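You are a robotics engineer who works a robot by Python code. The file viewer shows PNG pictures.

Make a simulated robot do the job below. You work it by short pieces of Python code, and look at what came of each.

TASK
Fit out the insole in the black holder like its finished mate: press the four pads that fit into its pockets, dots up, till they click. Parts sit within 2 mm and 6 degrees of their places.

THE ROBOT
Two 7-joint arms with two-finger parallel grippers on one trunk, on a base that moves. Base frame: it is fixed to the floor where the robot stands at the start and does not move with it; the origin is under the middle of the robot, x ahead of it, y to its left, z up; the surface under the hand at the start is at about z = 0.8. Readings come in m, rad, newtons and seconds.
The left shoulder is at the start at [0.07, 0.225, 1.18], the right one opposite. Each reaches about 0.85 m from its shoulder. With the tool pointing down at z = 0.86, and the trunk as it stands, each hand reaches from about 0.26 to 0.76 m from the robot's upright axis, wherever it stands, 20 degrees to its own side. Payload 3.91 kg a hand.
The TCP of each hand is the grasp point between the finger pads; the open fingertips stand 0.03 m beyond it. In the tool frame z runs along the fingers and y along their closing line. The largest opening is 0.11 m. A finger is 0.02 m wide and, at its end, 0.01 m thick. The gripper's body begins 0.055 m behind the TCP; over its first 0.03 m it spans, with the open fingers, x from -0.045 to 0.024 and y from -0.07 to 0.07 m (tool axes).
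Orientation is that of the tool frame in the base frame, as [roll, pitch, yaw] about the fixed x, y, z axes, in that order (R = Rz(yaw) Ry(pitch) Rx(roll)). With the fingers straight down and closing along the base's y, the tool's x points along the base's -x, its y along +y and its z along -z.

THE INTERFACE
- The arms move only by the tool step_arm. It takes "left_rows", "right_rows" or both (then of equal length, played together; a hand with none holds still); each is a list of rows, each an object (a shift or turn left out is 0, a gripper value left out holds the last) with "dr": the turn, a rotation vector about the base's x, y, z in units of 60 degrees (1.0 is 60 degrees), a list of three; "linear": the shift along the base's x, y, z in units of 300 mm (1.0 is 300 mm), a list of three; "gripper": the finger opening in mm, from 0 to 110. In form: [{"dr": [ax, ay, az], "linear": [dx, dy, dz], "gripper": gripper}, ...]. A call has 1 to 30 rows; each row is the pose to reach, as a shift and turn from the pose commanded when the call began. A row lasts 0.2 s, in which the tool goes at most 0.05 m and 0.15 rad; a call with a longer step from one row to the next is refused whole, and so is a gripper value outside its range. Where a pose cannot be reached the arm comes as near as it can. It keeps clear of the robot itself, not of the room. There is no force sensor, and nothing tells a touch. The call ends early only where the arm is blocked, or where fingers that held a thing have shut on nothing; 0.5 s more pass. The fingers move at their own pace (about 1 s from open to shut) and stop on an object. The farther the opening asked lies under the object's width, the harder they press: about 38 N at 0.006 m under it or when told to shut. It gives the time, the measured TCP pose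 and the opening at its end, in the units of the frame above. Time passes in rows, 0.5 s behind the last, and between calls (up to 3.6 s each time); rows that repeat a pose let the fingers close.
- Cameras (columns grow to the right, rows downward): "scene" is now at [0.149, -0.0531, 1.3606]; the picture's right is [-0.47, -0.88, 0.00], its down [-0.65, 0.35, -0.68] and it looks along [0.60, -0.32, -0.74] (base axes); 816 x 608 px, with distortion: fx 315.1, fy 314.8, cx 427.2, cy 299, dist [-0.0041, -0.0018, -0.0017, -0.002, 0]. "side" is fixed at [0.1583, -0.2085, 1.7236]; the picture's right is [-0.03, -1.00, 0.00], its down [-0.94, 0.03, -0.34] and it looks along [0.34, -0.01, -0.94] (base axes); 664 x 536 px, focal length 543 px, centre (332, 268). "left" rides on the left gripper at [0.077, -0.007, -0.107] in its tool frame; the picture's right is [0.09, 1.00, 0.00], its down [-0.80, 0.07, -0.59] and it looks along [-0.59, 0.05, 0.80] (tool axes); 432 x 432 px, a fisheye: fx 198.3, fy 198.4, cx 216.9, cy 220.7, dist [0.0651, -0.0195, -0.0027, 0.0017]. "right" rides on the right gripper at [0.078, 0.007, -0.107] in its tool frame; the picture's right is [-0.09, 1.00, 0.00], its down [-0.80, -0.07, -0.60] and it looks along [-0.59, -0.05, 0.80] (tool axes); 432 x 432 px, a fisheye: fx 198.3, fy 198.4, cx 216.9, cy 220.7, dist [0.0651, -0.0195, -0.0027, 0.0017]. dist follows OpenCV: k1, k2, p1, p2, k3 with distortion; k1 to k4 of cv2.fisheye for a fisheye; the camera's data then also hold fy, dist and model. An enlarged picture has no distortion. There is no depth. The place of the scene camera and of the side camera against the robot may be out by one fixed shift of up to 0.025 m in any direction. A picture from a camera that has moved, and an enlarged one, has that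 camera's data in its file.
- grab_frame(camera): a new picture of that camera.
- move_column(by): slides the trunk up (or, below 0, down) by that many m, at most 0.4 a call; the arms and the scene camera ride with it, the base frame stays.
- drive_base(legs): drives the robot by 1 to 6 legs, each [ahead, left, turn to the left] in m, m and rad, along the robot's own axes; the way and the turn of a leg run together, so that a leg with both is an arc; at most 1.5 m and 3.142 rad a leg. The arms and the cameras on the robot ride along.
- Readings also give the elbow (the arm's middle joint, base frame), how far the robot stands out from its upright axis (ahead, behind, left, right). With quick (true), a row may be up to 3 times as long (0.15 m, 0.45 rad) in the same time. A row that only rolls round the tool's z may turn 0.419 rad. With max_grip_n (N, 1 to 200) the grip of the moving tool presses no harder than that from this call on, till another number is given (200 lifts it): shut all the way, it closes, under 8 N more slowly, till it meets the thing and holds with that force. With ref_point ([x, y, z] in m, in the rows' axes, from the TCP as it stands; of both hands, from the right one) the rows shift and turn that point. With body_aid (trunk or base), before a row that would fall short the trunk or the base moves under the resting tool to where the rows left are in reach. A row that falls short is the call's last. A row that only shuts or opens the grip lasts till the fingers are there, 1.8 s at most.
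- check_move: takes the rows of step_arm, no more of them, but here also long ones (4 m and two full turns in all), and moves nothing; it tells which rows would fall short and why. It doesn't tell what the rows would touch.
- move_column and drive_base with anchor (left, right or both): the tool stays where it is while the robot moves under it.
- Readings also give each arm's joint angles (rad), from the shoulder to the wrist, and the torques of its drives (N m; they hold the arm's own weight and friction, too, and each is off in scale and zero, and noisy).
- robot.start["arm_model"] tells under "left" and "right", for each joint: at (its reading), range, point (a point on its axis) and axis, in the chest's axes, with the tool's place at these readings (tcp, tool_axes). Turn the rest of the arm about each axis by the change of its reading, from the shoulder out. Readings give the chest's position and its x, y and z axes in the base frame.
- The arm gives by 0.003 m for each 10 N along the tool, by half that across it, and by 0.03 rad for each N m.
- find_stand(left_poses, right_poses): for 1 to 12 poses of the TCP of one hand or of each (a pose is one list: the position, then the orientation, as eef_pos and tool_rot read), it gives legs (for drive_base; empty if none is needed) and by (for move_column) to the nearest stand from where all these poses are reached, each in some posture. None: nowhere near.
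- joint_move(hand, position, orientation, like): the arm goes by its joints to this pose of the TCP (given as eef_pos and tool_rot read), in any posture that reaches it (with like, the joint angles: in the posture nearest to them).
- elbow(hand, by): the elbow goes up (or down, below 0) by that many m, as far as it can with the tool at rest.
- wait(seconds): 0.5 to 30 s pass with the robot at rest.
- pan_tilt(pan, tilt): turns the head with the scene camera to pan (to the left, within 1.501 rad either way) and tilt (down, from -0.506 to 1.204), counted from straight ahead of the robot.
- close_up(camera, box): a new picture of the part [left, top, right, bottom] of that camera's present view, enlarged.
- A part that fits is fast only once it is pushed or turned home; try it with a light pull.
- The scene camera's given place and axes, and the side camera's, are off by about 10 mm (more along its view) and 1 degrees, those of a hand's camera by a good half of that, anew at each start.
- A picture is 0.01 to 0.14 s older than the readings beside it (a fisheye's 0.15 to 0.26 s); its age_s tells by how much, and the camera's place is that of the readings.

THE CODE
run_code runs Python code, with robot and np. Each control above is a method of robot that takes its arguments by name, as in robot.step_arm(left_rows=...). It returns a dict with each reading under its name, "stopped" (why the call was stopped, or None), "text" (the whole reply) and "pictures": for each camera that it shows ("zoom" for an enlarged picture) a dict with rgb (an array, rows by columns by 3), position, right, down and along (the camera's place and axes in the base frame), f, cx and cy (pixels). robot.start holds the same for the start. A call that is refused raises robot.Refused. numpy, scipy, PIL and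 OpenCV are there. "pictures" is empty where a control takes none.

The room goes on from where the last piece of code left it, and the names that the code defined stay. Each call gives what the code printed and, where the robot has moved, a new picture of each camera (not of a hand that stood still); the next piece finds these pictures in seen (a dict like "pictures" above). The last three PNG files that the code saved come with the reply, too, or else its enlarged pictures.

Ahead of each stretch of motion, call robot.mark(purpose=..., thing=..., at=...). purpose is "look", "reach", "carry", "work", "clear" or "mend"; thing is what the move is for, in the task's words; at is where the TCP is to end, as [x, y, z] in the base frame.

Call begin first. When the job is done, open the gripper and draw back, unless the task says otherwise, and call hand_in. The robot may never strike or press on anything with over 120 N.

Request:
begin()

```text
The code runs in /workdir/runs/start0.
time: 0.0
left_eef_pos: [0.5296, 0.0021, 1.0788]
left_tool_rot: [-3.141, 0.0, 3.141]
left_finger_gap: 0.1101
left_joint angles: [2.164, 0.049, -1.957, 1.232, -1.461, 0.67, 2.674]
left_joint torques: [16.2, 4.3, 7.17, -4.24, 0.06, 0.12, -0.04]
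left_elbow: [0.3246, 0.2215, 1.344]
right_eef_pos: [0.3629, -0.3833, 1.0566]
right_tool_rot: [3.139, -0.002, 3.141]
right_finger_gap: 0.1101
right_joint angles: [0.028, 2.072, 0.185, 2.114, -1.468, 0.532, 2.183]
right_joint torques: [8.25, 8.81, 4.44, -4.23, -0.13, 0.06, 0.07]
right_elbow: [0.0845, -0.4868, 1.3284]
trunk travel left (down, up): [-0.675, 0.265]
robot x, y, heading: [-0.0023, -0.0051, 0.006]
stands out: [0.58, 0.265, 0.294, 0.569]
chest position: [0.004, -0.0019, 1.1795]
chest axes: [[1.0, 0.0, -0.0037], [0.0, 1.0, 0.0019], [0.0037, -0.0019, 1.0]]
head pan, tilt: [-0.494, 0.824]
at 0 s; pictures: scene, right, left, side
```

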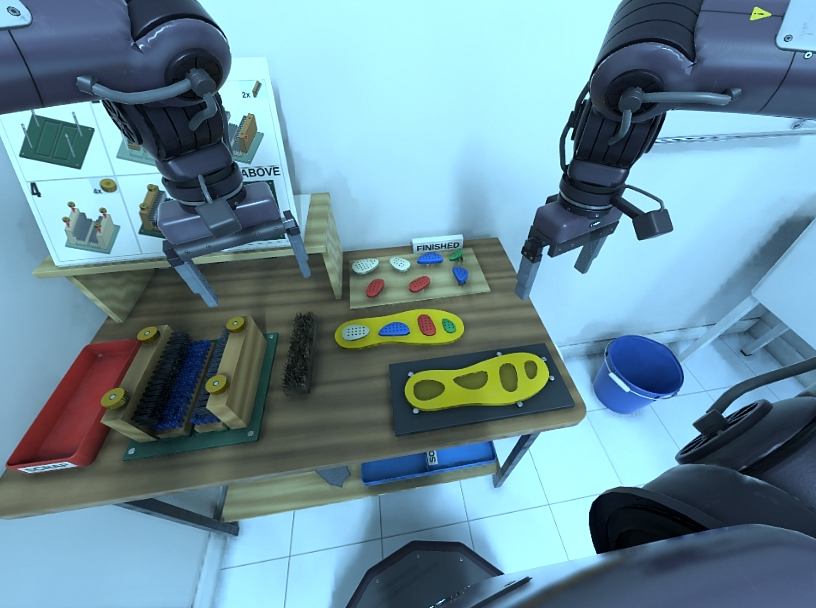

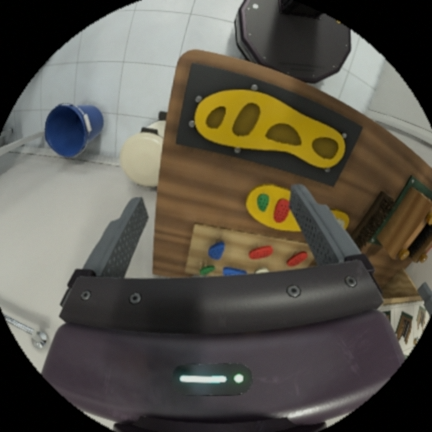

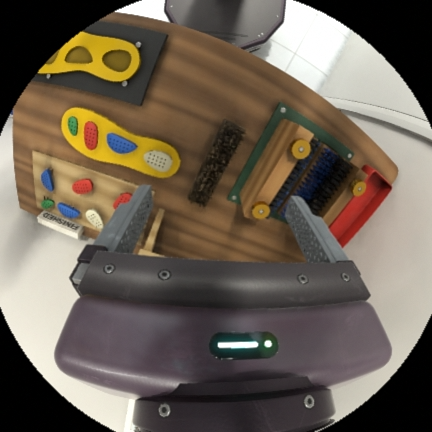

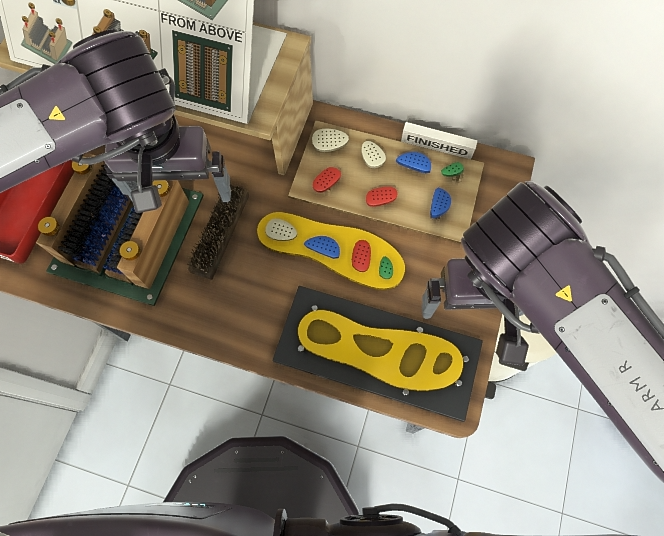

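```python
from PIL import Image
import cv2, json
print(robot.start.keys())
for k,v in robot.start['pictures'].items():
    print(k,{a:(b if a!='rgb' else b.shape) for a,b in v.items()})
print(robot.start['arm_model'])
def zoom(cam,box,name):
    r=robot.close_up(camera=cam,box=box)
    p=r['pictures']['zoom']
    Image.fromarray(p['rgb']).save(name+'.png')
    print(name,{a:(b if a!='rgb' else b.shape) for a,b in p.items()})
    return p
z1=zoom('side',[285,105,495,245],'z1')
z2=zoom('side',[250,190,420,310],'z2')
z3=zoom('side',[275,280,485,420],'z3')
```

```text
dict_keys(['stopped', 'text', 'time', 'left_eef_pos', 'left_tool_rot', 'left_finger_gap', 'left_joint angles', 'left_joint torques', 'left_elbow', 'right_eef_pos', 'right_tool_rot', 'right_finger_gap', 'right_joint angles', 'right_joint torques', 'right_elbow', 'trunk travel left (down, up)', 'robot x, y, heading', 'stands out', 'chest position', 'chest axes', 'head pan, tilt', 'pictures', 'arm_model'])
scene {'position': array([ 0.149 , -0.0531,  1.3606]), 'right': array([-4.736e-01, -8.807e-01,  1.000e-04]), 'down': array([-0.6483,  0.3485, -0.6769]), 'along': array([ 0.5961, -0.3206, -0.7361]), 'f': 315.1, 'cx': 427.2, 'cy': 299.0, 'fy': 314.8, 'dist': array([-0.0041, -0.0018, -0.0017, -0.002 ,  0.    ]), 'model': 'radial', 'age_s': 0.035, 'rgb': (608, 816, 3)}
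right {'position': array([ 0.2855, -0.3766,  1.1648]), 'right': array([0.0898, 0.996 , 0.0016]), 'down': array([ 0.8019, -0.0732,  0.593 ]), 'along': array([ 0.5906, -0.052 , -0.8052]), 'f': 198.3, 'cx': 216.9, 'cy': 220.7, 'fy': 198.4, 'dist': array([ 0.0651, -0.0195, -0.0027,  0.0017]), 'model': 'fisheye', 'age_s': 0.245, 'rgb': (432, 432, 3)}
left {'position': array([ 0.4532, -0.0036,  1.1869]), 'right': array([-0.0884,  0.9961, -0.0013]), 'down': array([0.801 , 0.0719, 0.5944]), 'along': array([ 0.5922,  0.0516, -0.8042]), 'f': 198.3, 'cx': 216.9, 'cy': 220.7, 'fy': 198.4, 'dist': array([ 0.0651, -0.0195, -0.0027,  0.0017]), 'model': 'fisheye', 'age_s': 0.227, 'rgb': (432, 432, 3)}
side {'position': array([ 0.1583, -0.2085,  1.7236]), 'right': array([-0.0296, -0.9996,  0.    ]), 'down': array([-0.9383,  0.0278, -0.3447]), 'along': array([ 0.3445, -0.0102, -0.9387]), 'f': 543.4, 'cx': 332.0, 'cy': 268.0, 'age_s': 0.1, 'rgb': (536, 664, 3)}
{'left': {'at': [2.16508, 0.04904, -1.95634, 1.2315, -1.45997, 0.66933, 2.67402], 'range': [[-1.15192, 2.96706], [-0.40143, 2.56563], [-2.56563, 2.56563], [0.03491, 2.51327], [-1.46608, 1.46608], [-2.00713, 2.00713], [-3.00197, 3.00197]], 'point': [[0.0657, 0.1572, 0.0001], [0.0657, 0.2272, 0.0], [0.14, 0.2317, 0.0506], [0.3183, 0.2237, 0.163], [0.4775, -0.0133, 0.1526], [0.5195, 0.0075, 0.094], [0.5199, 0.0073, 0.039]], 'axis': [[0.0, -1.0, 0.0019], [-0.5629, 0.0015, 0.8265], [-0.8255, -0.0501, -0.5622], [0.5064, 0.3741, -0.7769], [-0.6955, -0.3554, -0.6245], [-0.4507, 0.8927, -0.0062], [-0.0073, 0.0032, 1.0]], 'slides': [False, False, False, False, False, False, False], 'tcp': [0.5209, 0.0069, -0.096], 'tool_axes': [[-1.0, 0.0, -0.0073], [0.0001, 1.0, -0.0032], [0.0073, -0.0032, -1.0]]}, 'right': {'at': [0.0274, 2.0724, 0.18553, 2.11429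, -1.4673, 0.5318, 2.18411], 'range': [[-1.15192, 2.96706], [-0.40143, 2.56563], [-2.56563, 2.56563], [0.03491, 2.51327], [-1.46608, 1.46608], [-2.00713, 2.00713], [-3.00197, 3.00197]], 'point': [[0.0657, -0.1528, 0.0007], [0.0657, -0.2228, 0.0009], [0.0643, -0.3016, 0.0442], [0.0807, -0.4838, 0.1493], [0.3312, -0.3471, 0.1354], [0.3535, -0.3783, 0.0709], [0.3539, -0.3785, 0.0159]], 'axis': [[0.0, -1.0, 0.0019], [-0.9995, -0.0001, -0.031], [-0.0149, -0.876, 0.4822], [-0.2111, 0.4741, 0.8548], [0.4926, -0.7037, 0.512], [0.8179, 0.5754, 0.0038], [0.0064, -0.0025, -1.0]], 'slides': [False, False, False, False, False, False, False], 'tcp': [0.3547, -0.3788, -0.1191], 'tool_axes': [[-1.0, 0.0002, -0.0064], [0.0002, 1.0, -0.0025], [0.0064, -0.0025, -1.0]]}}
z1 {'position': array([ 0.1583, -0.2085,  1.7236]), 'right': array([-0.0296, -0.9996,  0.    ]), 'down': array([-0.9383,  0.0278, -0.3447]), 'along': array([ 0.3445, -0.0102, -0.9387]), 'f': 1718.0, 'cx': 148.6, 'cy': 562.1, 'age_s': 0.1, 'rgb': (536, 664, 3)}
z2 {'position': array([ 0.1583, -0.2085,  1.7236]), 'right': array([-0.0296, -0.9996,  0.    ]), 'down': array([-0.9383,  0.0278, -0.3447]), 'along': array([ 0.3445, -0.0102, -0.9387]), 'f': 2122.3, 'cx': 320.3, 'cy': 338.3, 'age_s': 0.1, 'rgb': (536, 664, 3)}
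z3 {'position': array([ 0.1583, -0.2085,  1.7236]), 'right': array([-0.0296, -0.9996,  0.    ]), 'down': array([-0.9383,  0.0278, -0.3447]), 'along': array([ 0.3445, -0.0102, -0.9387]), 'f': 1718.0, 'cx': 180.2, 'cy': 8.7, 'age_s': 0.1, 'rgb': (536, 664, 3)}
at 0 s; pictures: z1.png, z2.png, z3.png
```

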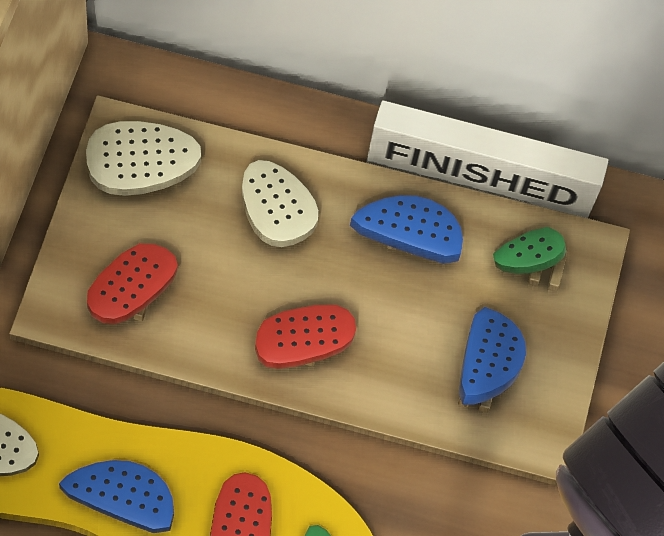

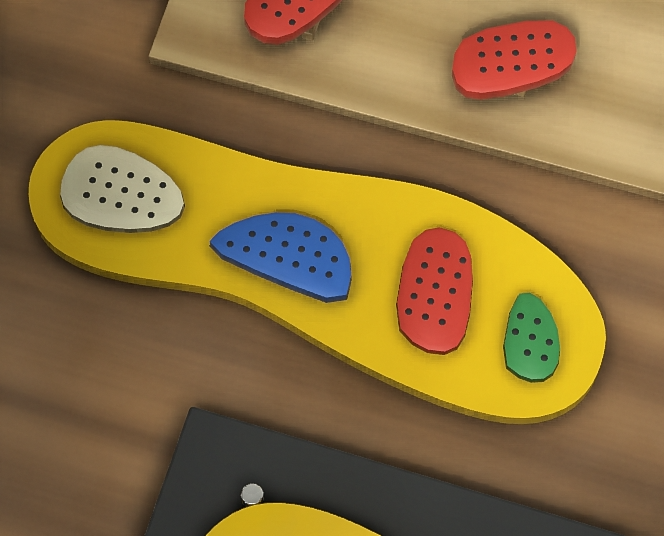

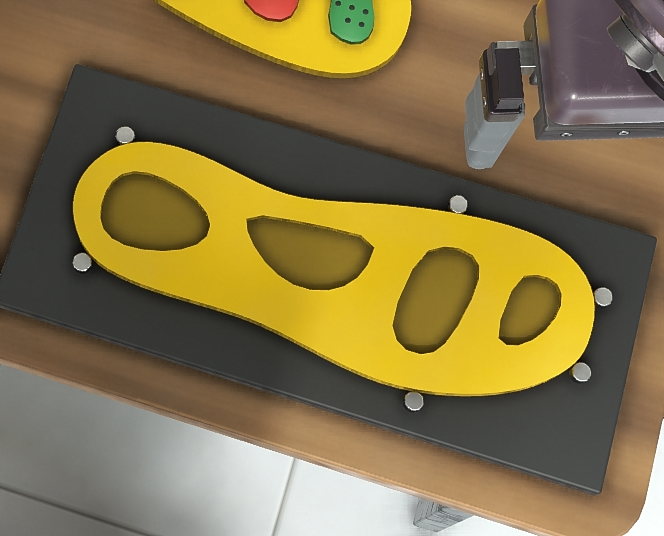

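```python
def zoom(cam,box,name=None,verbose=False):
    r=robot.close_up(camera=cam,box=[int(b) for b in box])
    p=r['pictures']['zoom']
    if name: Image.fromarray(p['rgb']).save(name+'.png')
    if verbose: print(name,{a:(b if a!='rgb' else b.shape) for a,b in p.items()})
    return p
s1=zoom('scene',[340,225,500,320],'s1',True)
s2=zoom('scene',[325,285,475,375],'s2',True)
s3=zoom('scene',[385,330,585,450],'s3',True)
```

```text
s1 {'position': array([ 0.149 , -0.0531,  1.3606]), 'right': array([-4.736e-01, -8.807e-01,  1.000e-04]), 'down': array([-0.6483,  0.3485, -0.6769]), 'along': array([ 0.5961, -0.3206, -0.7361]), 'f': 1606.8, 'cx': 444.2, 'cy': 437.8, 'age_s': 0.035, 'rgb': (606, 816, 3)}
s2 {'position': array([ 0.149 , -0.0531,  1.3606]), 'right': array([-4.736e-01, -8.807e-01,  1.000e-04]), 'down': array([-0.6483,  0.3485, -0.6769]), 'along': array([ 0.5961, -0.3206, -0.7361]), 'f': 1714.1, 'cx': 555.2, 'cy': 133.5, 'age_s': 0.035, 'rgb': (606, 816, 3)}
s3 {'position': array([ 0.149 , -0.0531,  1.3606]), 'right': array([-4.736e-01, -8.807e-01,  1.000e-04]), 'down': array([-0.6483,  0.3485, -0.6769]), 'along': array([ 0.5961, -0.3206, -0.7361]), 'f': 1277.5, 'cx': 170.9, 'cy': -69.0, 'age_s': 0.035, 'rgb': (606, 816, 3)}
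at 0 s; pictures: s1.png, s2.png, s3.png
```

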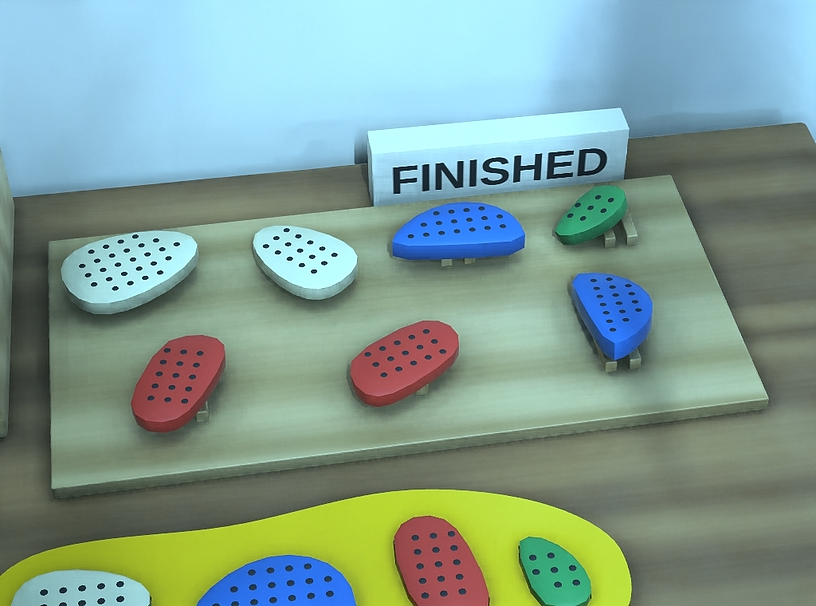

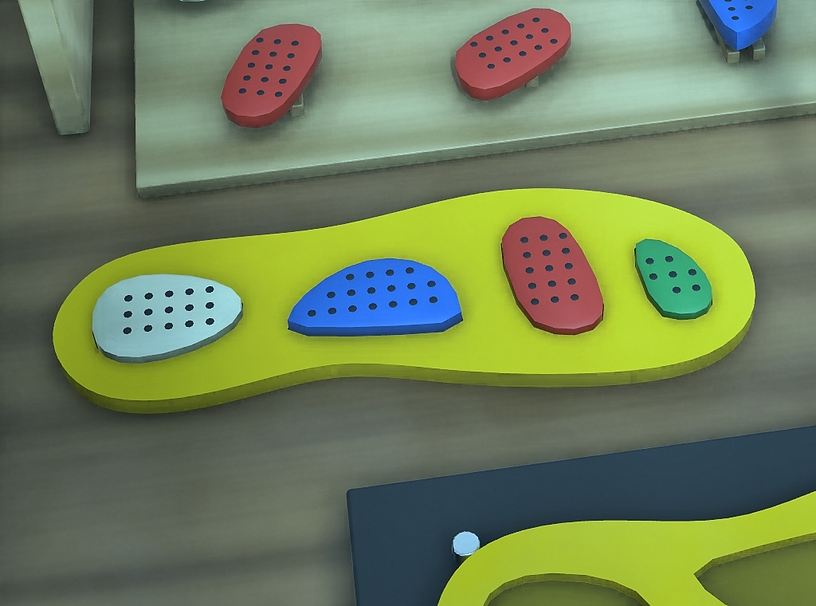

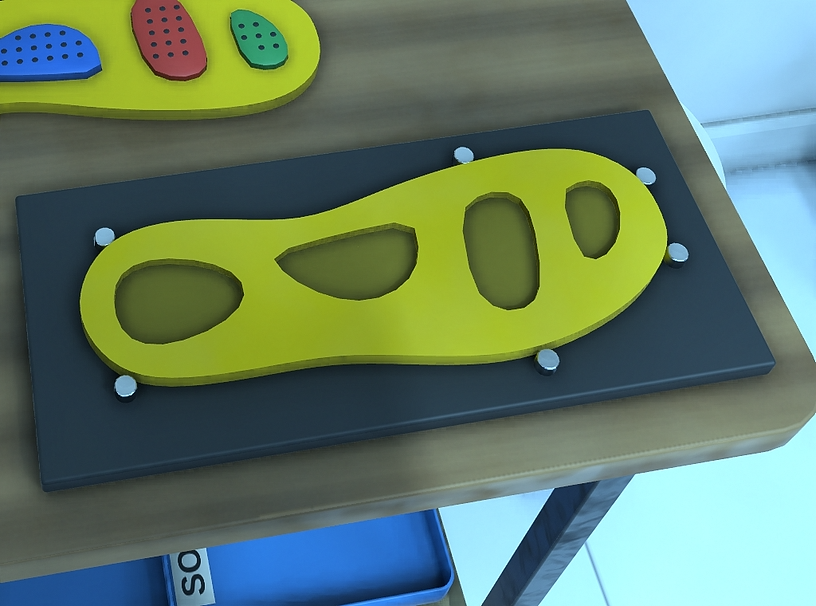

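```python
r1=zoom('right',[170,55,370,190],'r1',True)
r2=zoom('right',[185,175,355,285],'r2',True)
l1=zoom('left',[20,95,190,245],'l1',True)
```

```text
r1 {'position': array([ 0.2855, -0.3766,  1.1648]), 'right': array([0.0898, 0.996 , 0.0016]), 'down': array([ 0.8019, -0.0732,  0.593 ]), 'along': array([ 0.5906, -0.052 , -0.8052]), 'f': 272.1, 'cx': 82.3, 'cy': 426.5, 'age_s': 0.245, 'rgb': (432, 432, 3)}
r2 {'position': array([ 0.2855, -0.3766,  1.1648]), 'right': array([0.0898, 0.996 , 0.0016]), 'down': array([ 0.8019, -0.0732,  0.593 ]), 'along': array([ 0.5906, -0.052 , -0.8052]), 'f': 429.9, 'cx': 71.6, 'cy': 190.5, 'age_s': 0.245, 'rgb': (432, 432, 3)}
l1 {'position': array([ 0.4532, -0.0036,  1.1869]), 'right': array([-0.0884,  0.9961, -0.0013]), 'down': array([0.801 , 0.0719, 0.5944]), 'along': array([ 0.5922,  0.0516, -0.8042]), 'f': 186.3, 'cx': 399.3, 'cy': 399.3, 'age_s': 0.227, 'rgb': (432, 432, 3)}
at 0 s; pictures: r1.png, r2.png, l1.png
```

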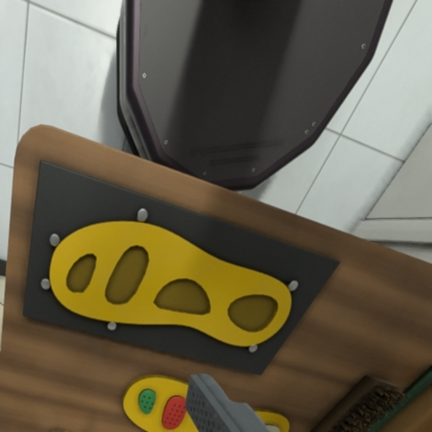

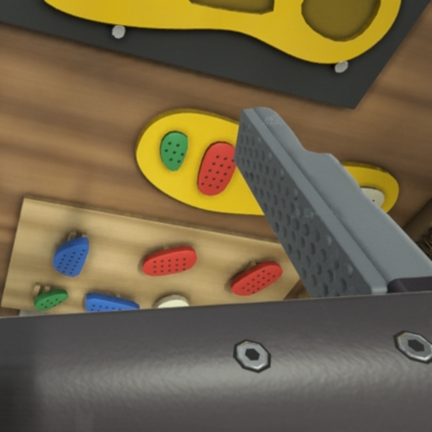

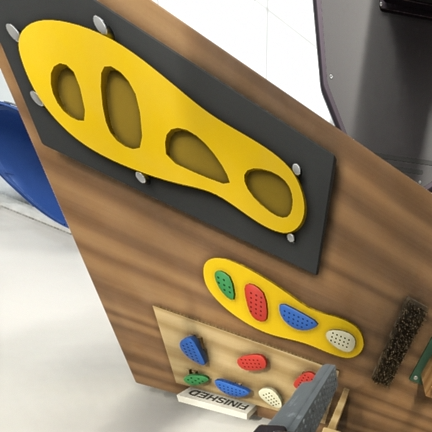

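```python
from scipy.spatial.transform import Rotation as Rot
from scipy.optimize import least_squares
def camR(p):
    R=np.array([p['right'],p['down'],p['along']],float).T
    u,s,vt=np.linalg.svd(R); return u@vt
def proj(p,X):
    X=np.atleast_2d(X); c=(X-p['position'])@camR(p)
    if p.get('model')=='fisheye':
        K=np.array([[p['f'],0,p['cx']],[0,p['fy'],p['cy']],[0,0,1]])
        r=np.hypot(c[:,0],c[:,1]); th=np.arctan2(r,c[:,2]); k=p['dist']
        td=th*(1+k[0]*th**2+k[1]*th**4+k[2]*th**6+k[3]*th**8)
        return np.c_[p['cx']+p['f']*td*c[:,0]/r,p['cy']+p['fy']*td*c[:,1]/r]
    if p.get('model')=='radial':
        K=np.array([[p['f'],0,p['cx']],[0,p['fy'],p['cy']],[0,0,1]])
        return cv2.projectPoints(c,np.zeros(3),np.zeros(3),K,np.array(p['dist']))[0].reshape(-1,2)
    return np.c_[p['cx']+p['f']*c[:,0]/c[:,2],p['cy']+p['f']*c[:,1]/c[:,2]]
def ray(p,uv):
    uv=np.atleast_2d(np.array(uv,float))
    if p.get('model')=='fisheye':
        K=np.array([[p['f'],0,p['cx']],[0,p['fy'],p['cy']],[0,0,1]])
        n=cv2.fisheye.undistortPoints(uv.reshape(-1,1,2),K,np.array(p['dist'])).reshape(-1,2)
    elif p.get('model')=='radial':
        K=np.array([[p['f'],0,p['cx']],[0,p['fy'],p['cy']],[0,0,1]])
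        n=cv2.undistortPoints(uv.reshape(-1,1,2),K,np.array(p['dist'])).reshape(-1,2)
    else: n=(uv-[p['cx'],p['cy']])/p['f']
    d=np.c_[n,np.ones(len(n))]@camR(p).T
    return d/np.linalg.norm(d,axis=1)[:,None]
def onz(p,uv,z):
    d=ray(p,uv); t=(z-p['position'][2])/d[:,2]
    return p['position']+d*t[:,None]
def tri(obs):
    A=np.zeros((3,3));b=np.zeros(3)
    for p,uv in obs:
        d=ray(p,uv)[0]; M=np.eye(3)-np.outer(d,d); A+=M; b+=M@p['position']
    X=np.linalg.solve(A,b)
    return X,[np.linalg.norm(np.cross(X-p['position'],ray(p,uv)[0])) for p,uv in obs]
np.set_printoptions(precision=4,suppress=True,linewidth=160)
pins=[((125,134),(104,236),(253,349),(290,238)),((81,261),(125,386),(294,285),(297,169)),((458,203),(463,155),(112,326),(141,178)),((414,401),(547,359),(143,214),(101,25)),((603,296),(646,175),(45,284),(36,97)),((582,371),(678,252),(54,239),(12,31))]
for a,b,c,d in pins:
    print(tri([(z3,a),(s3,b)]),tri([(r1,c),(l1,d)]),tri([(z3,a),(s3,b),(r1,c),(l1,d)])[0])
items={'W1':((143,152),(130,265)),'W2':((279,200),(304,257)),'B1':((410,222),(458,225)),'G':((531,247),(592,212)),'R1':((133,280),(180,378)),'R2':((306,331),(405,358)),'B2':((495,352),(613,305))}
P0={}
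for k,(a,b) in items.items():
    P0[k],e=tri([(z1,a),(s1,b)]); print(k,P0[k],e)
```

```text
(array([ 0.431 , -0.1786,  0.8016]), [np.float64(0.010131325019688803), np.float64(0.01013132501968875)]) (array([ 0.4366, -0.1675,  0.8205]), [np.float64(0.0031426401808988124), np.float64(0.0031426401808987477)]) [ 0.4313 -0.1734  0.8158]
(array([ 0.3614, -0.154 ,  0.7967]), [np.float64(0.00977810898150904), np.float64(0.009778108981509112)]) (array([ 0.3654, -0.1418,  0.8187]), [np.float64(0.004517053626912042), np.float64(0.004517053626912082)]) [ 0.3604 -0.1482  0.8149]
(array([ 0.3904, -0.3655,  0.7886]), [np.float64(0.009662760348653232), np.float64(0.009662760348653335)]) (array([ 0.3922, -0.3493,  0.8162]), [np.float64(0.0032845525878338927), np.float64(0.0032845525878338433)]) [ 0.3882 -0.3556  0.8092]
(array([ 0.2843, -0.335 ,  0.7805]), [np.float64(0.009451068595770402), np.float64(0.009451068595770492)]) (array([ 0.2857, -0.3159,  0.8156]), [np.float64(0.00488940973895668), np.float64(0.004889409738956731)]) [ 0.2816 -0.3224  0.8096]
(array([ 0.3367, -0.442 ,  0.7861]), [np.float64(0.009277604130096217), np.float64(0.009277604130096376)]) (array([ 0.3379, -0.425 ,  0.8146]), [np.float64(0.0029485693855266885), np.float64(0.0029485693855267675)]) [ 0.3346 -0.4315  0.8062]
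(array([ 0.2969, -0.4275,  0.7821]), [np.float64(0.008941750129763858), np.float64(0.008941750129763844)]) (array([ 0.2976, -0.4085,  0.8149]), [np.float64(0.004102857417425003), np.float64(0.004102857417425072)]) [ 0.2942 -0.415   0.8067]
W1 [ 0.7717 -0.2149  0.8093] [np.float64(0.009688942375011708), np.float64(0.009688942375011817)]
W2 [ 0.7386 -0.2983  0.8049] [np.float64(0.010220972836795178), np.float64(0.010220972836795043)]
B1 [ 0.718  -0.3779  0.8097] [np.float64(0.009814562837879164), np.float64(0.009814562837879336)]
G [ 0.7058 -0.4541  0.7974] [np.float64(0.009577352922997101), np.float64(0.00957735292299705)]
R1 [ 0.681  -0.2064  0.811 ] [np.float64(0.009874089374764142), np.float64(0.00987408937476422)]
R2 [ 0.6486 -0.3105  0.8029] [np.float64(0.009786458974215966), np.float64(0.009786458974215925)]
B2 [ 0.6347 -0.4238  0.799 ] [np.float64(0.010790209505601228), np.float64(0.010790209505601178)]
at 0 s; pictures: none, as the robot has not moved
```

```python
S=robot.start['pictures']
def full_px(cam,p,uv):
    return proj(S[cam],p['position']+ray(p,uv))[0]
items.update({'mW':((122,186),(165,315)),'mB':((285,252),(378,293)),'mR':((436,289),(551,272)),'mG':((531,336),(673,277)),
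 'pW':((153,211),(177,300)),'pB':((311,252),(350,262)),'pR':((436,300),(501,250)),'pG':((530,310),(592,219))})
Z={}
for k,(a,b) in items.items():
    pa,pb=(z2,s2) if k[0]=='m' else ((z3,s3) if k[0]=='p' else (z1,s1))
    c=full_px('side',pa,a); Z['side',k]=zoom('side',[c[0]-40,c[1]-32,c[0]+40,c[1]+32])
    c=full_px('scene',pb,b); Z['scene',k]=zoom('scene',[c[0]-40,c[1]-30,c[0]+40,c[1]+30])
def sheet(ims,cols,name,labels=None,scale=1):
    h=max(i.shape[0] for i in ims);w=max(i.shape[1] for i in ims)
    rows=(len(ims)+cols-1)//cols
    o=np.zeros((rows*h,cols*w,3),np.uint8)
    for n,i in enumerate(ims):
        r,c=divmod(n,cols); o[r*h:r*h+i.shape[0],c*w:c*w+i.shape[1]]=i
        if labels: cv2.putText(o,str(labels[n]),(c*w+5,r*h+22),0,0.7,(255,0,255),2)
    if scale!=1: o=cv2.resize(o,None,fx=scale,fy=scale,interpolation=cv2.INTER_CUBIC)
    Image.fromarray(o).save(name+'.png')
ks=list(items)
sheet([Z['side',k]['rgb'][68:468,132:532] for k in ks],4,'a',ks)
sheet([Z['scene',k]['rgb'][103:503,208:608] for k in ks],4,'b',ks)
print(Z['side','G']['f'],Z['scene','G']['f'])
```

```text
4509.8 3176.7
at 0 s; pictures: a.png, b.png
```

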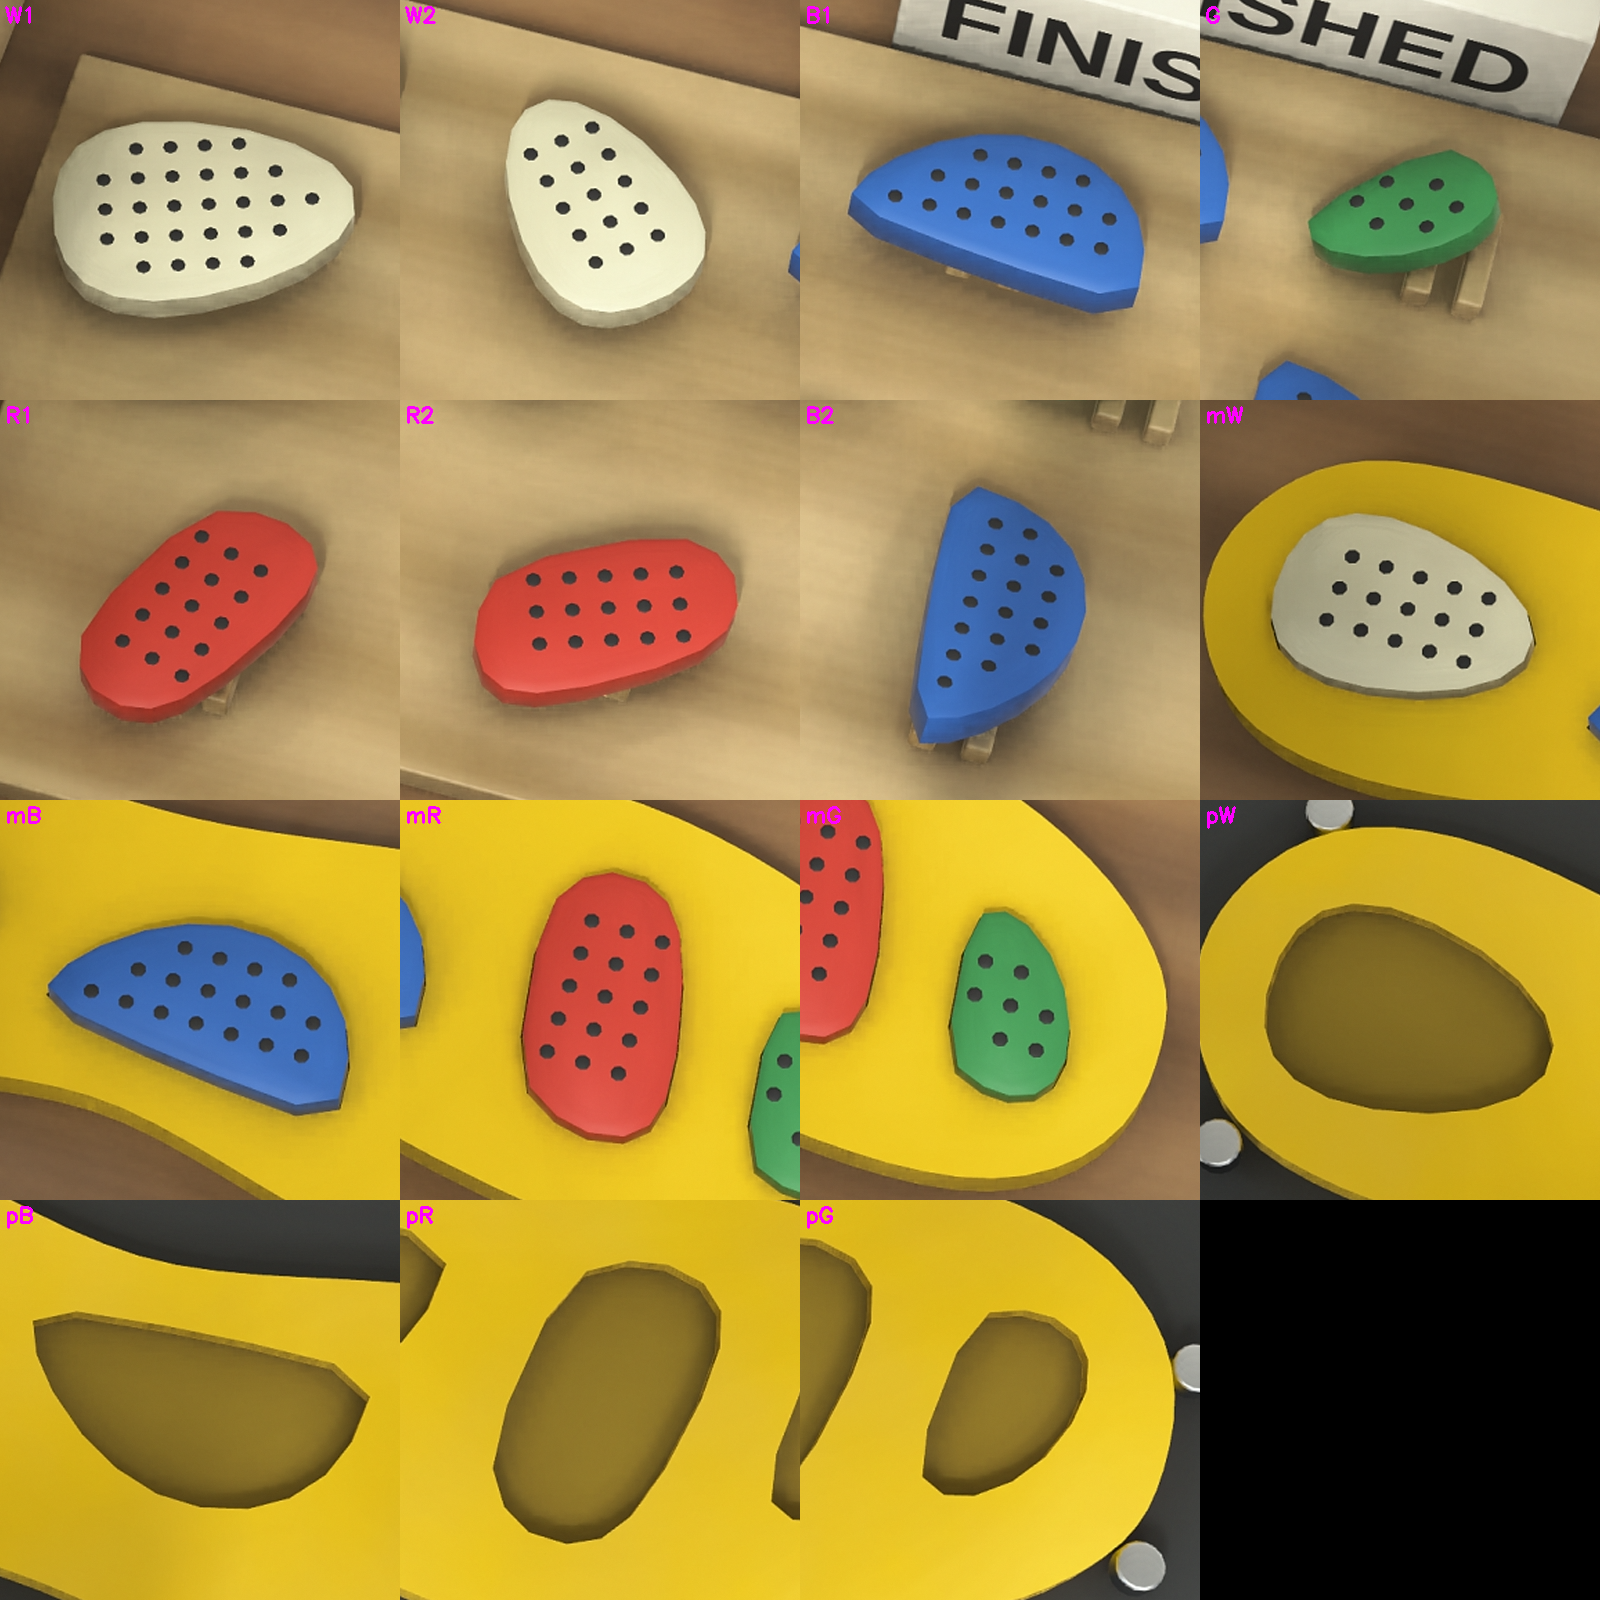

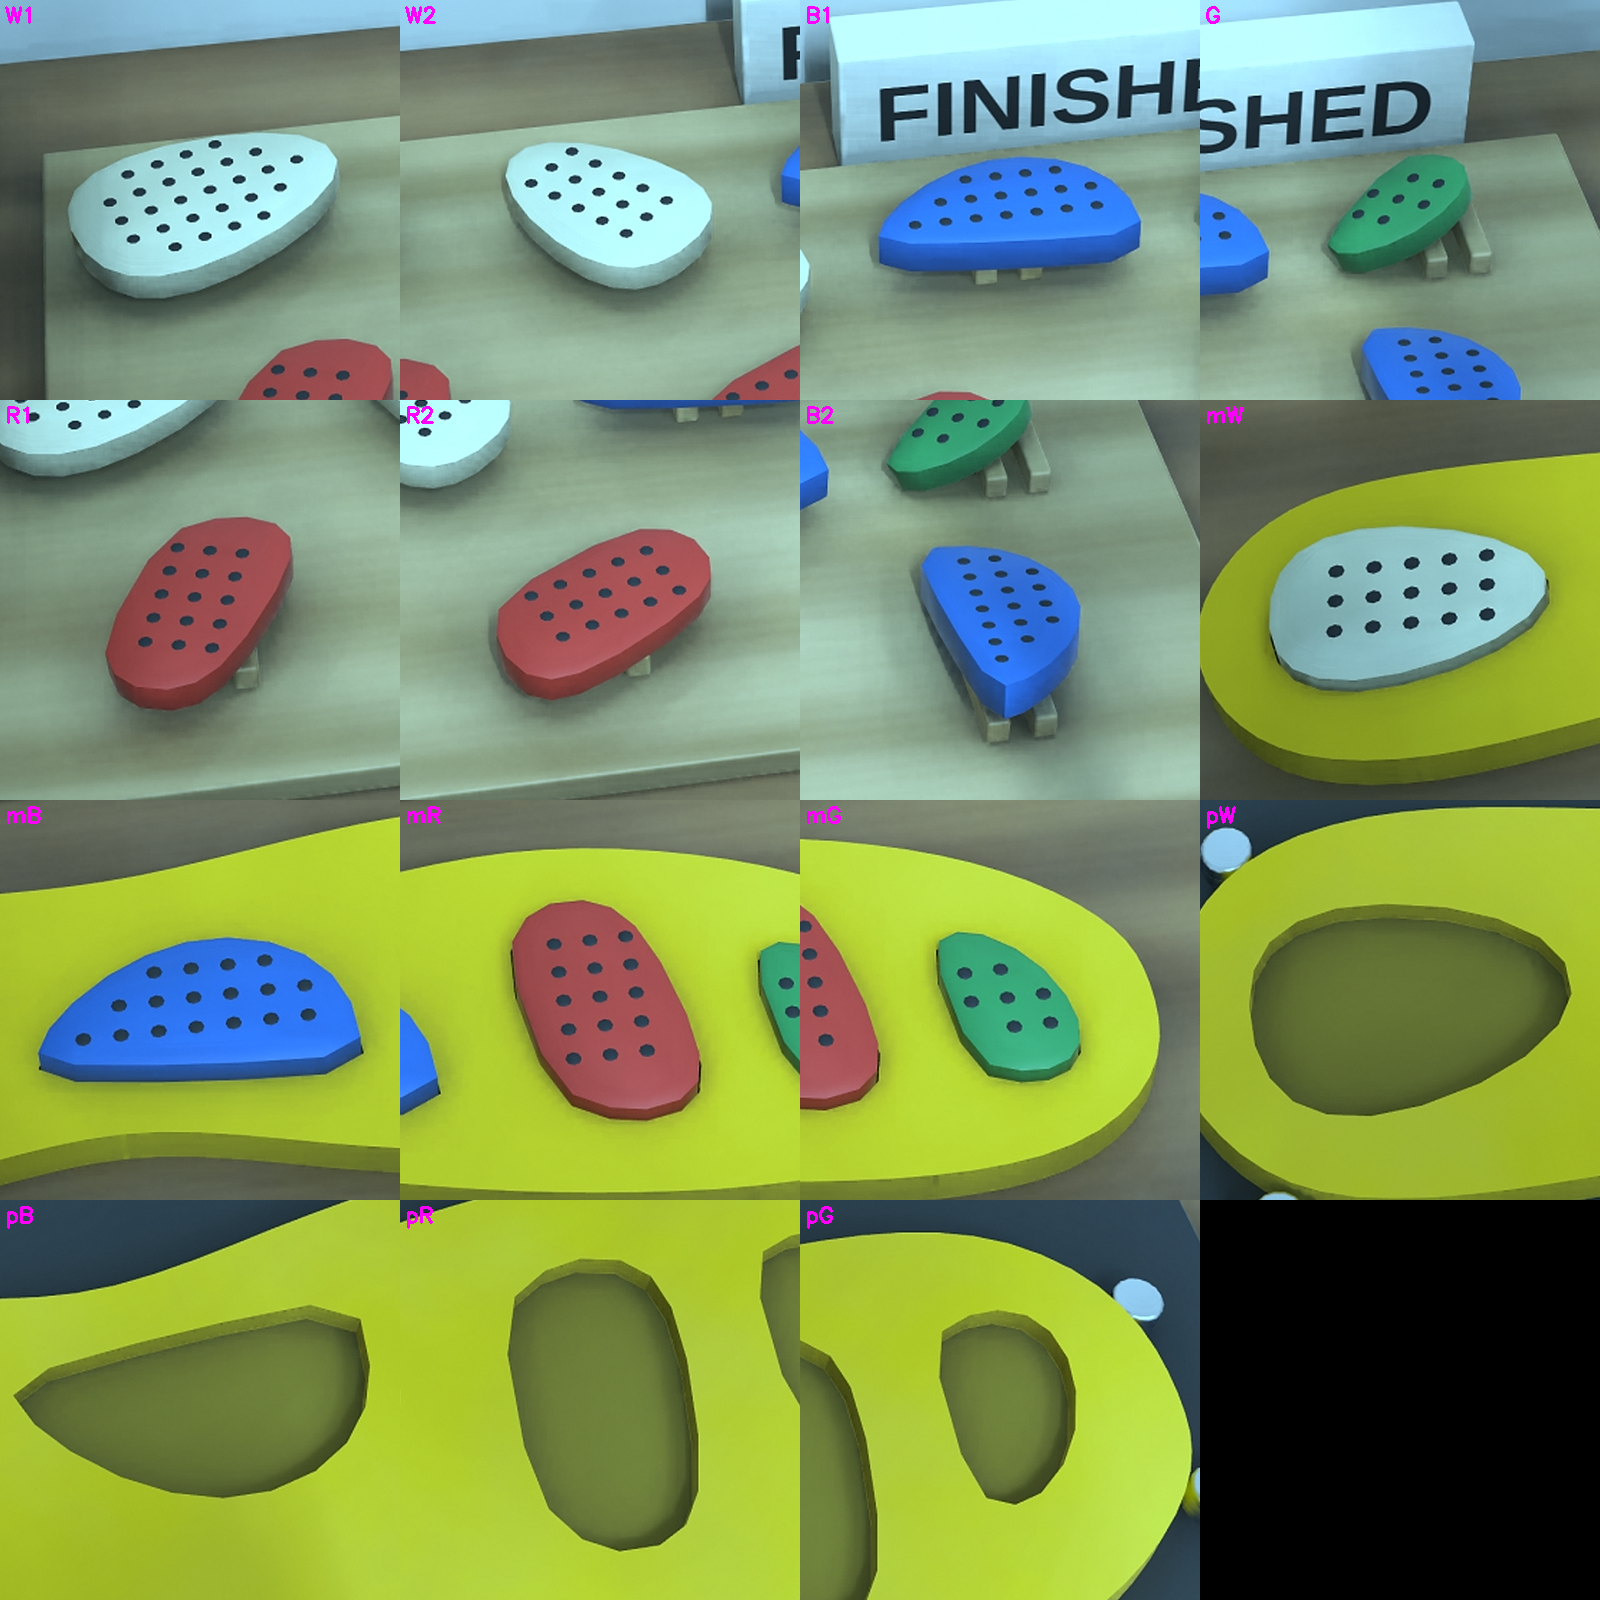

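```python
from scipy import ndimage as ndi
def dots(p,roi=None,ks=31,thr=0.62,amin=25,amax=400):
    im=p['rgb'].astype(np.float32); v=cv2.GaussianBlur(im.max(2),(0,0),0.8)
    bg=cv2.morphologyEx(v,cv2.MORPH_CLOSE,cv2.getStructuringElement(cv2.MORPH_ELLIPSE,(ks,ks)))
    r=v/np.maximum(bg,1)
    lab,n=ndi.label(r<thr); out=[]
    for i,sl in enumerate(ndi.find_objects(lab)):
        m=lab==i+1; a=m.sum()
        if a<amin or a>amax: continue
        h=sl[0].stop-sl[0].start;w=sl[1].stop-sl[1].start
        if max(h,w)>2.6*min(h,w) or a<0.55*h*w: continue
        m2=ndi.binary_dilation(m,iterations=2); wt=np.clip(0.92-r,0,1)*m2
        cy,cx=ndi.center_of_mass(wt); out.append((cx,cy))
    return np.array(out)
D={}
ims=[]
for cam in ['side','scene']:
    ims=[]
    for k in ks[:11]:
        p=Z[cam,k]; d=dots(p,thr=0.66); H,W=p['rgb'].shape[:2]
        d=d[np.linalg.norm(d-[W/2,H/2],axis=1)<135]
        D[cam,k]=d; im=p['rgb'].copy()
        for n,q in enumerate(d): cv2.circle(im,(int(round(q[0])),int(round(q[1]))),2,(255,255,0),-1)
        ims.append(im[H//2-150:H//2+150,W//2-150:W//2+150]); print(cam,k,len(d))
    sheet(ims,4,'d'+cam,ks)
```

```text
side W1 27
side W2 15
side B1 17
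side G 7
side R1 15
side R2 15
side B2 17
side mW 15
side mB 17
side mR 15
side mG 7
scene W1 27
scene W2 15
scene B1 17
scene G 7
scene R1 17
scene R2 16
scene B2 18
scene mW 15
scene mB 17
scene mR 15
scene mG 7
at 0 s; pictures: dside.png, dscene.png
```

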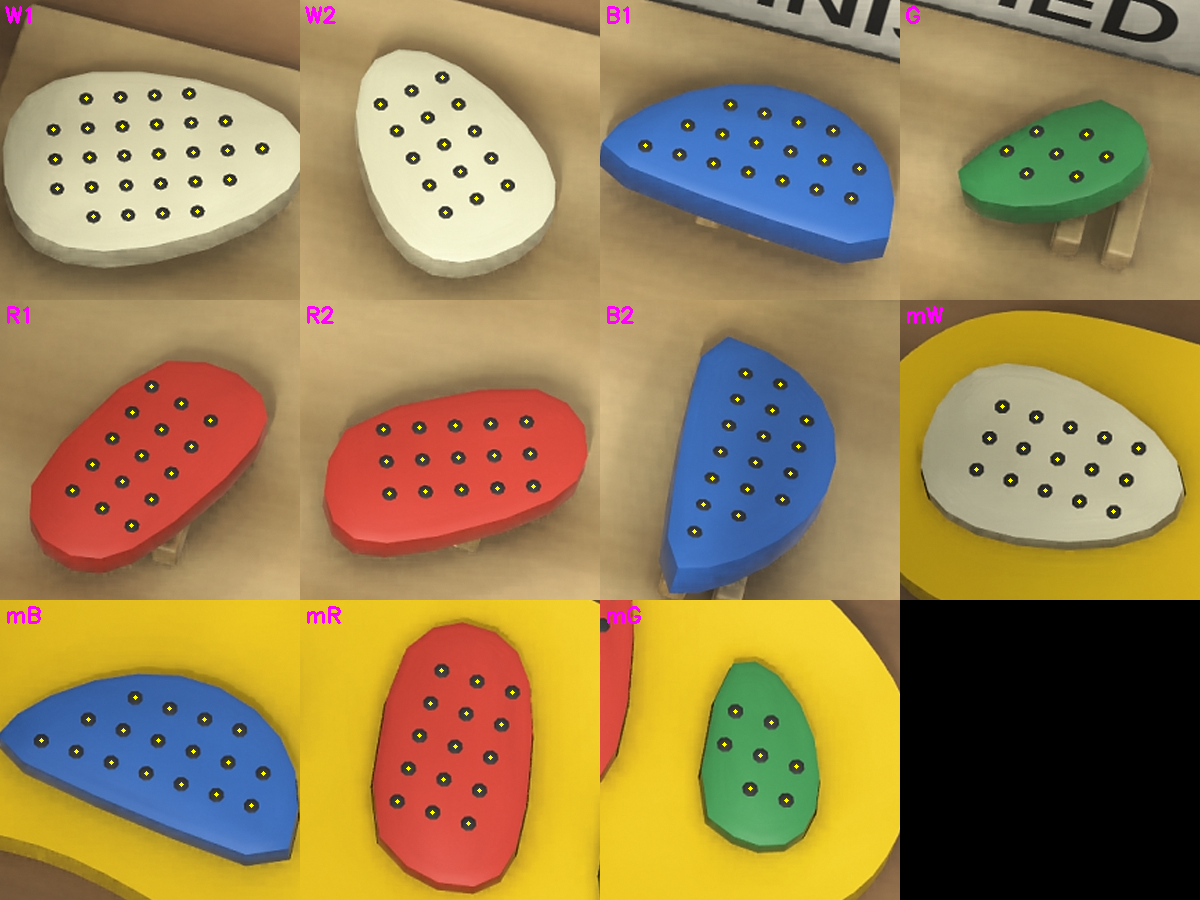

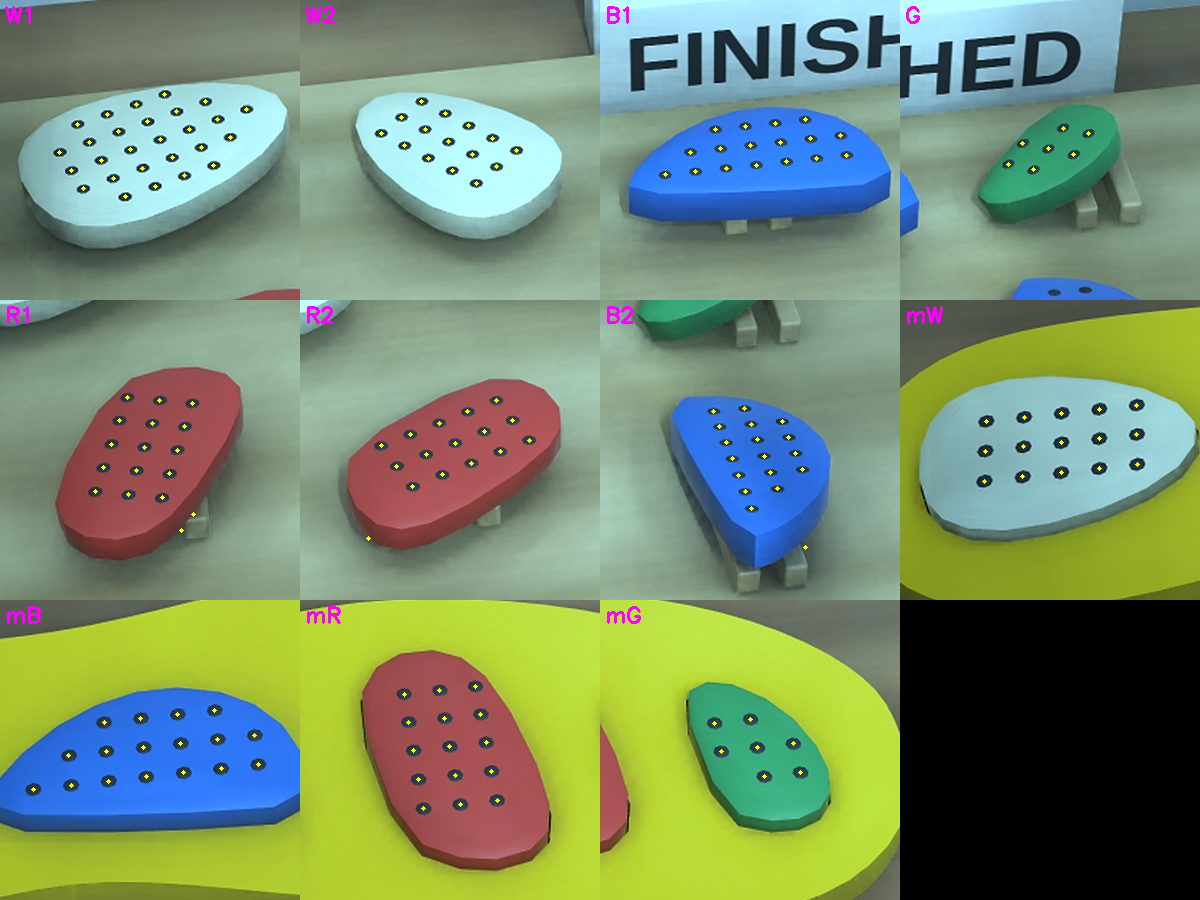

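```python
for k in ['mW','mB','mR','mG','pW','pB','pR','pG']:
    pa,pb=(z2,s2) if k[0]=='m' else (z3,s3)
    P0[k],_=tri([(pa,items[k][0]),(pb,items[k][1])])
rp={'pG':(216,117),'pR':(246,119),'pB':(283,135),'pW':(325,148),'mG':(263,202),'mR':(282,210),'B2':(216,250),'R2':(260,252),'R1':(297,258),'G':(207,270)}
lp={'pW':(117,60),'pB':(79,55),'mG':(73,125),'mR':(91,135),'mB':(121,144),'mW':(158,160),'B2':(48,180),'R2':(82,186),'G':(48,204),'B1':(68,211),'W2':(94,218)}
for cam,pp in (('right',rp),('left',lp)):
    for k,c in pp.items():
        Z[cam,k]=zoom(cam,[c[0]-24,c[1]-24,c[0]+24,c[1]+24])
    sheet([Z[cam,k]['rgb'] for k in pp],4,'h'+cam,list(pp)); print([Z[cam,k]['f'] for k in pp])
```

```text
[1385.9, 1340.4, 1337.8, 1151.1, 1611.6, 1600.4, 1611.6, 1611.6, 1458.9, 1611.6]
[636.9, 312.6, 782.1, 963.8, 1226.5, 1513.0, 772.5, 1071.0, 833.9, 1019.1, 1241.9]
at 0 s; pictures: hright.png, hleft.png
```

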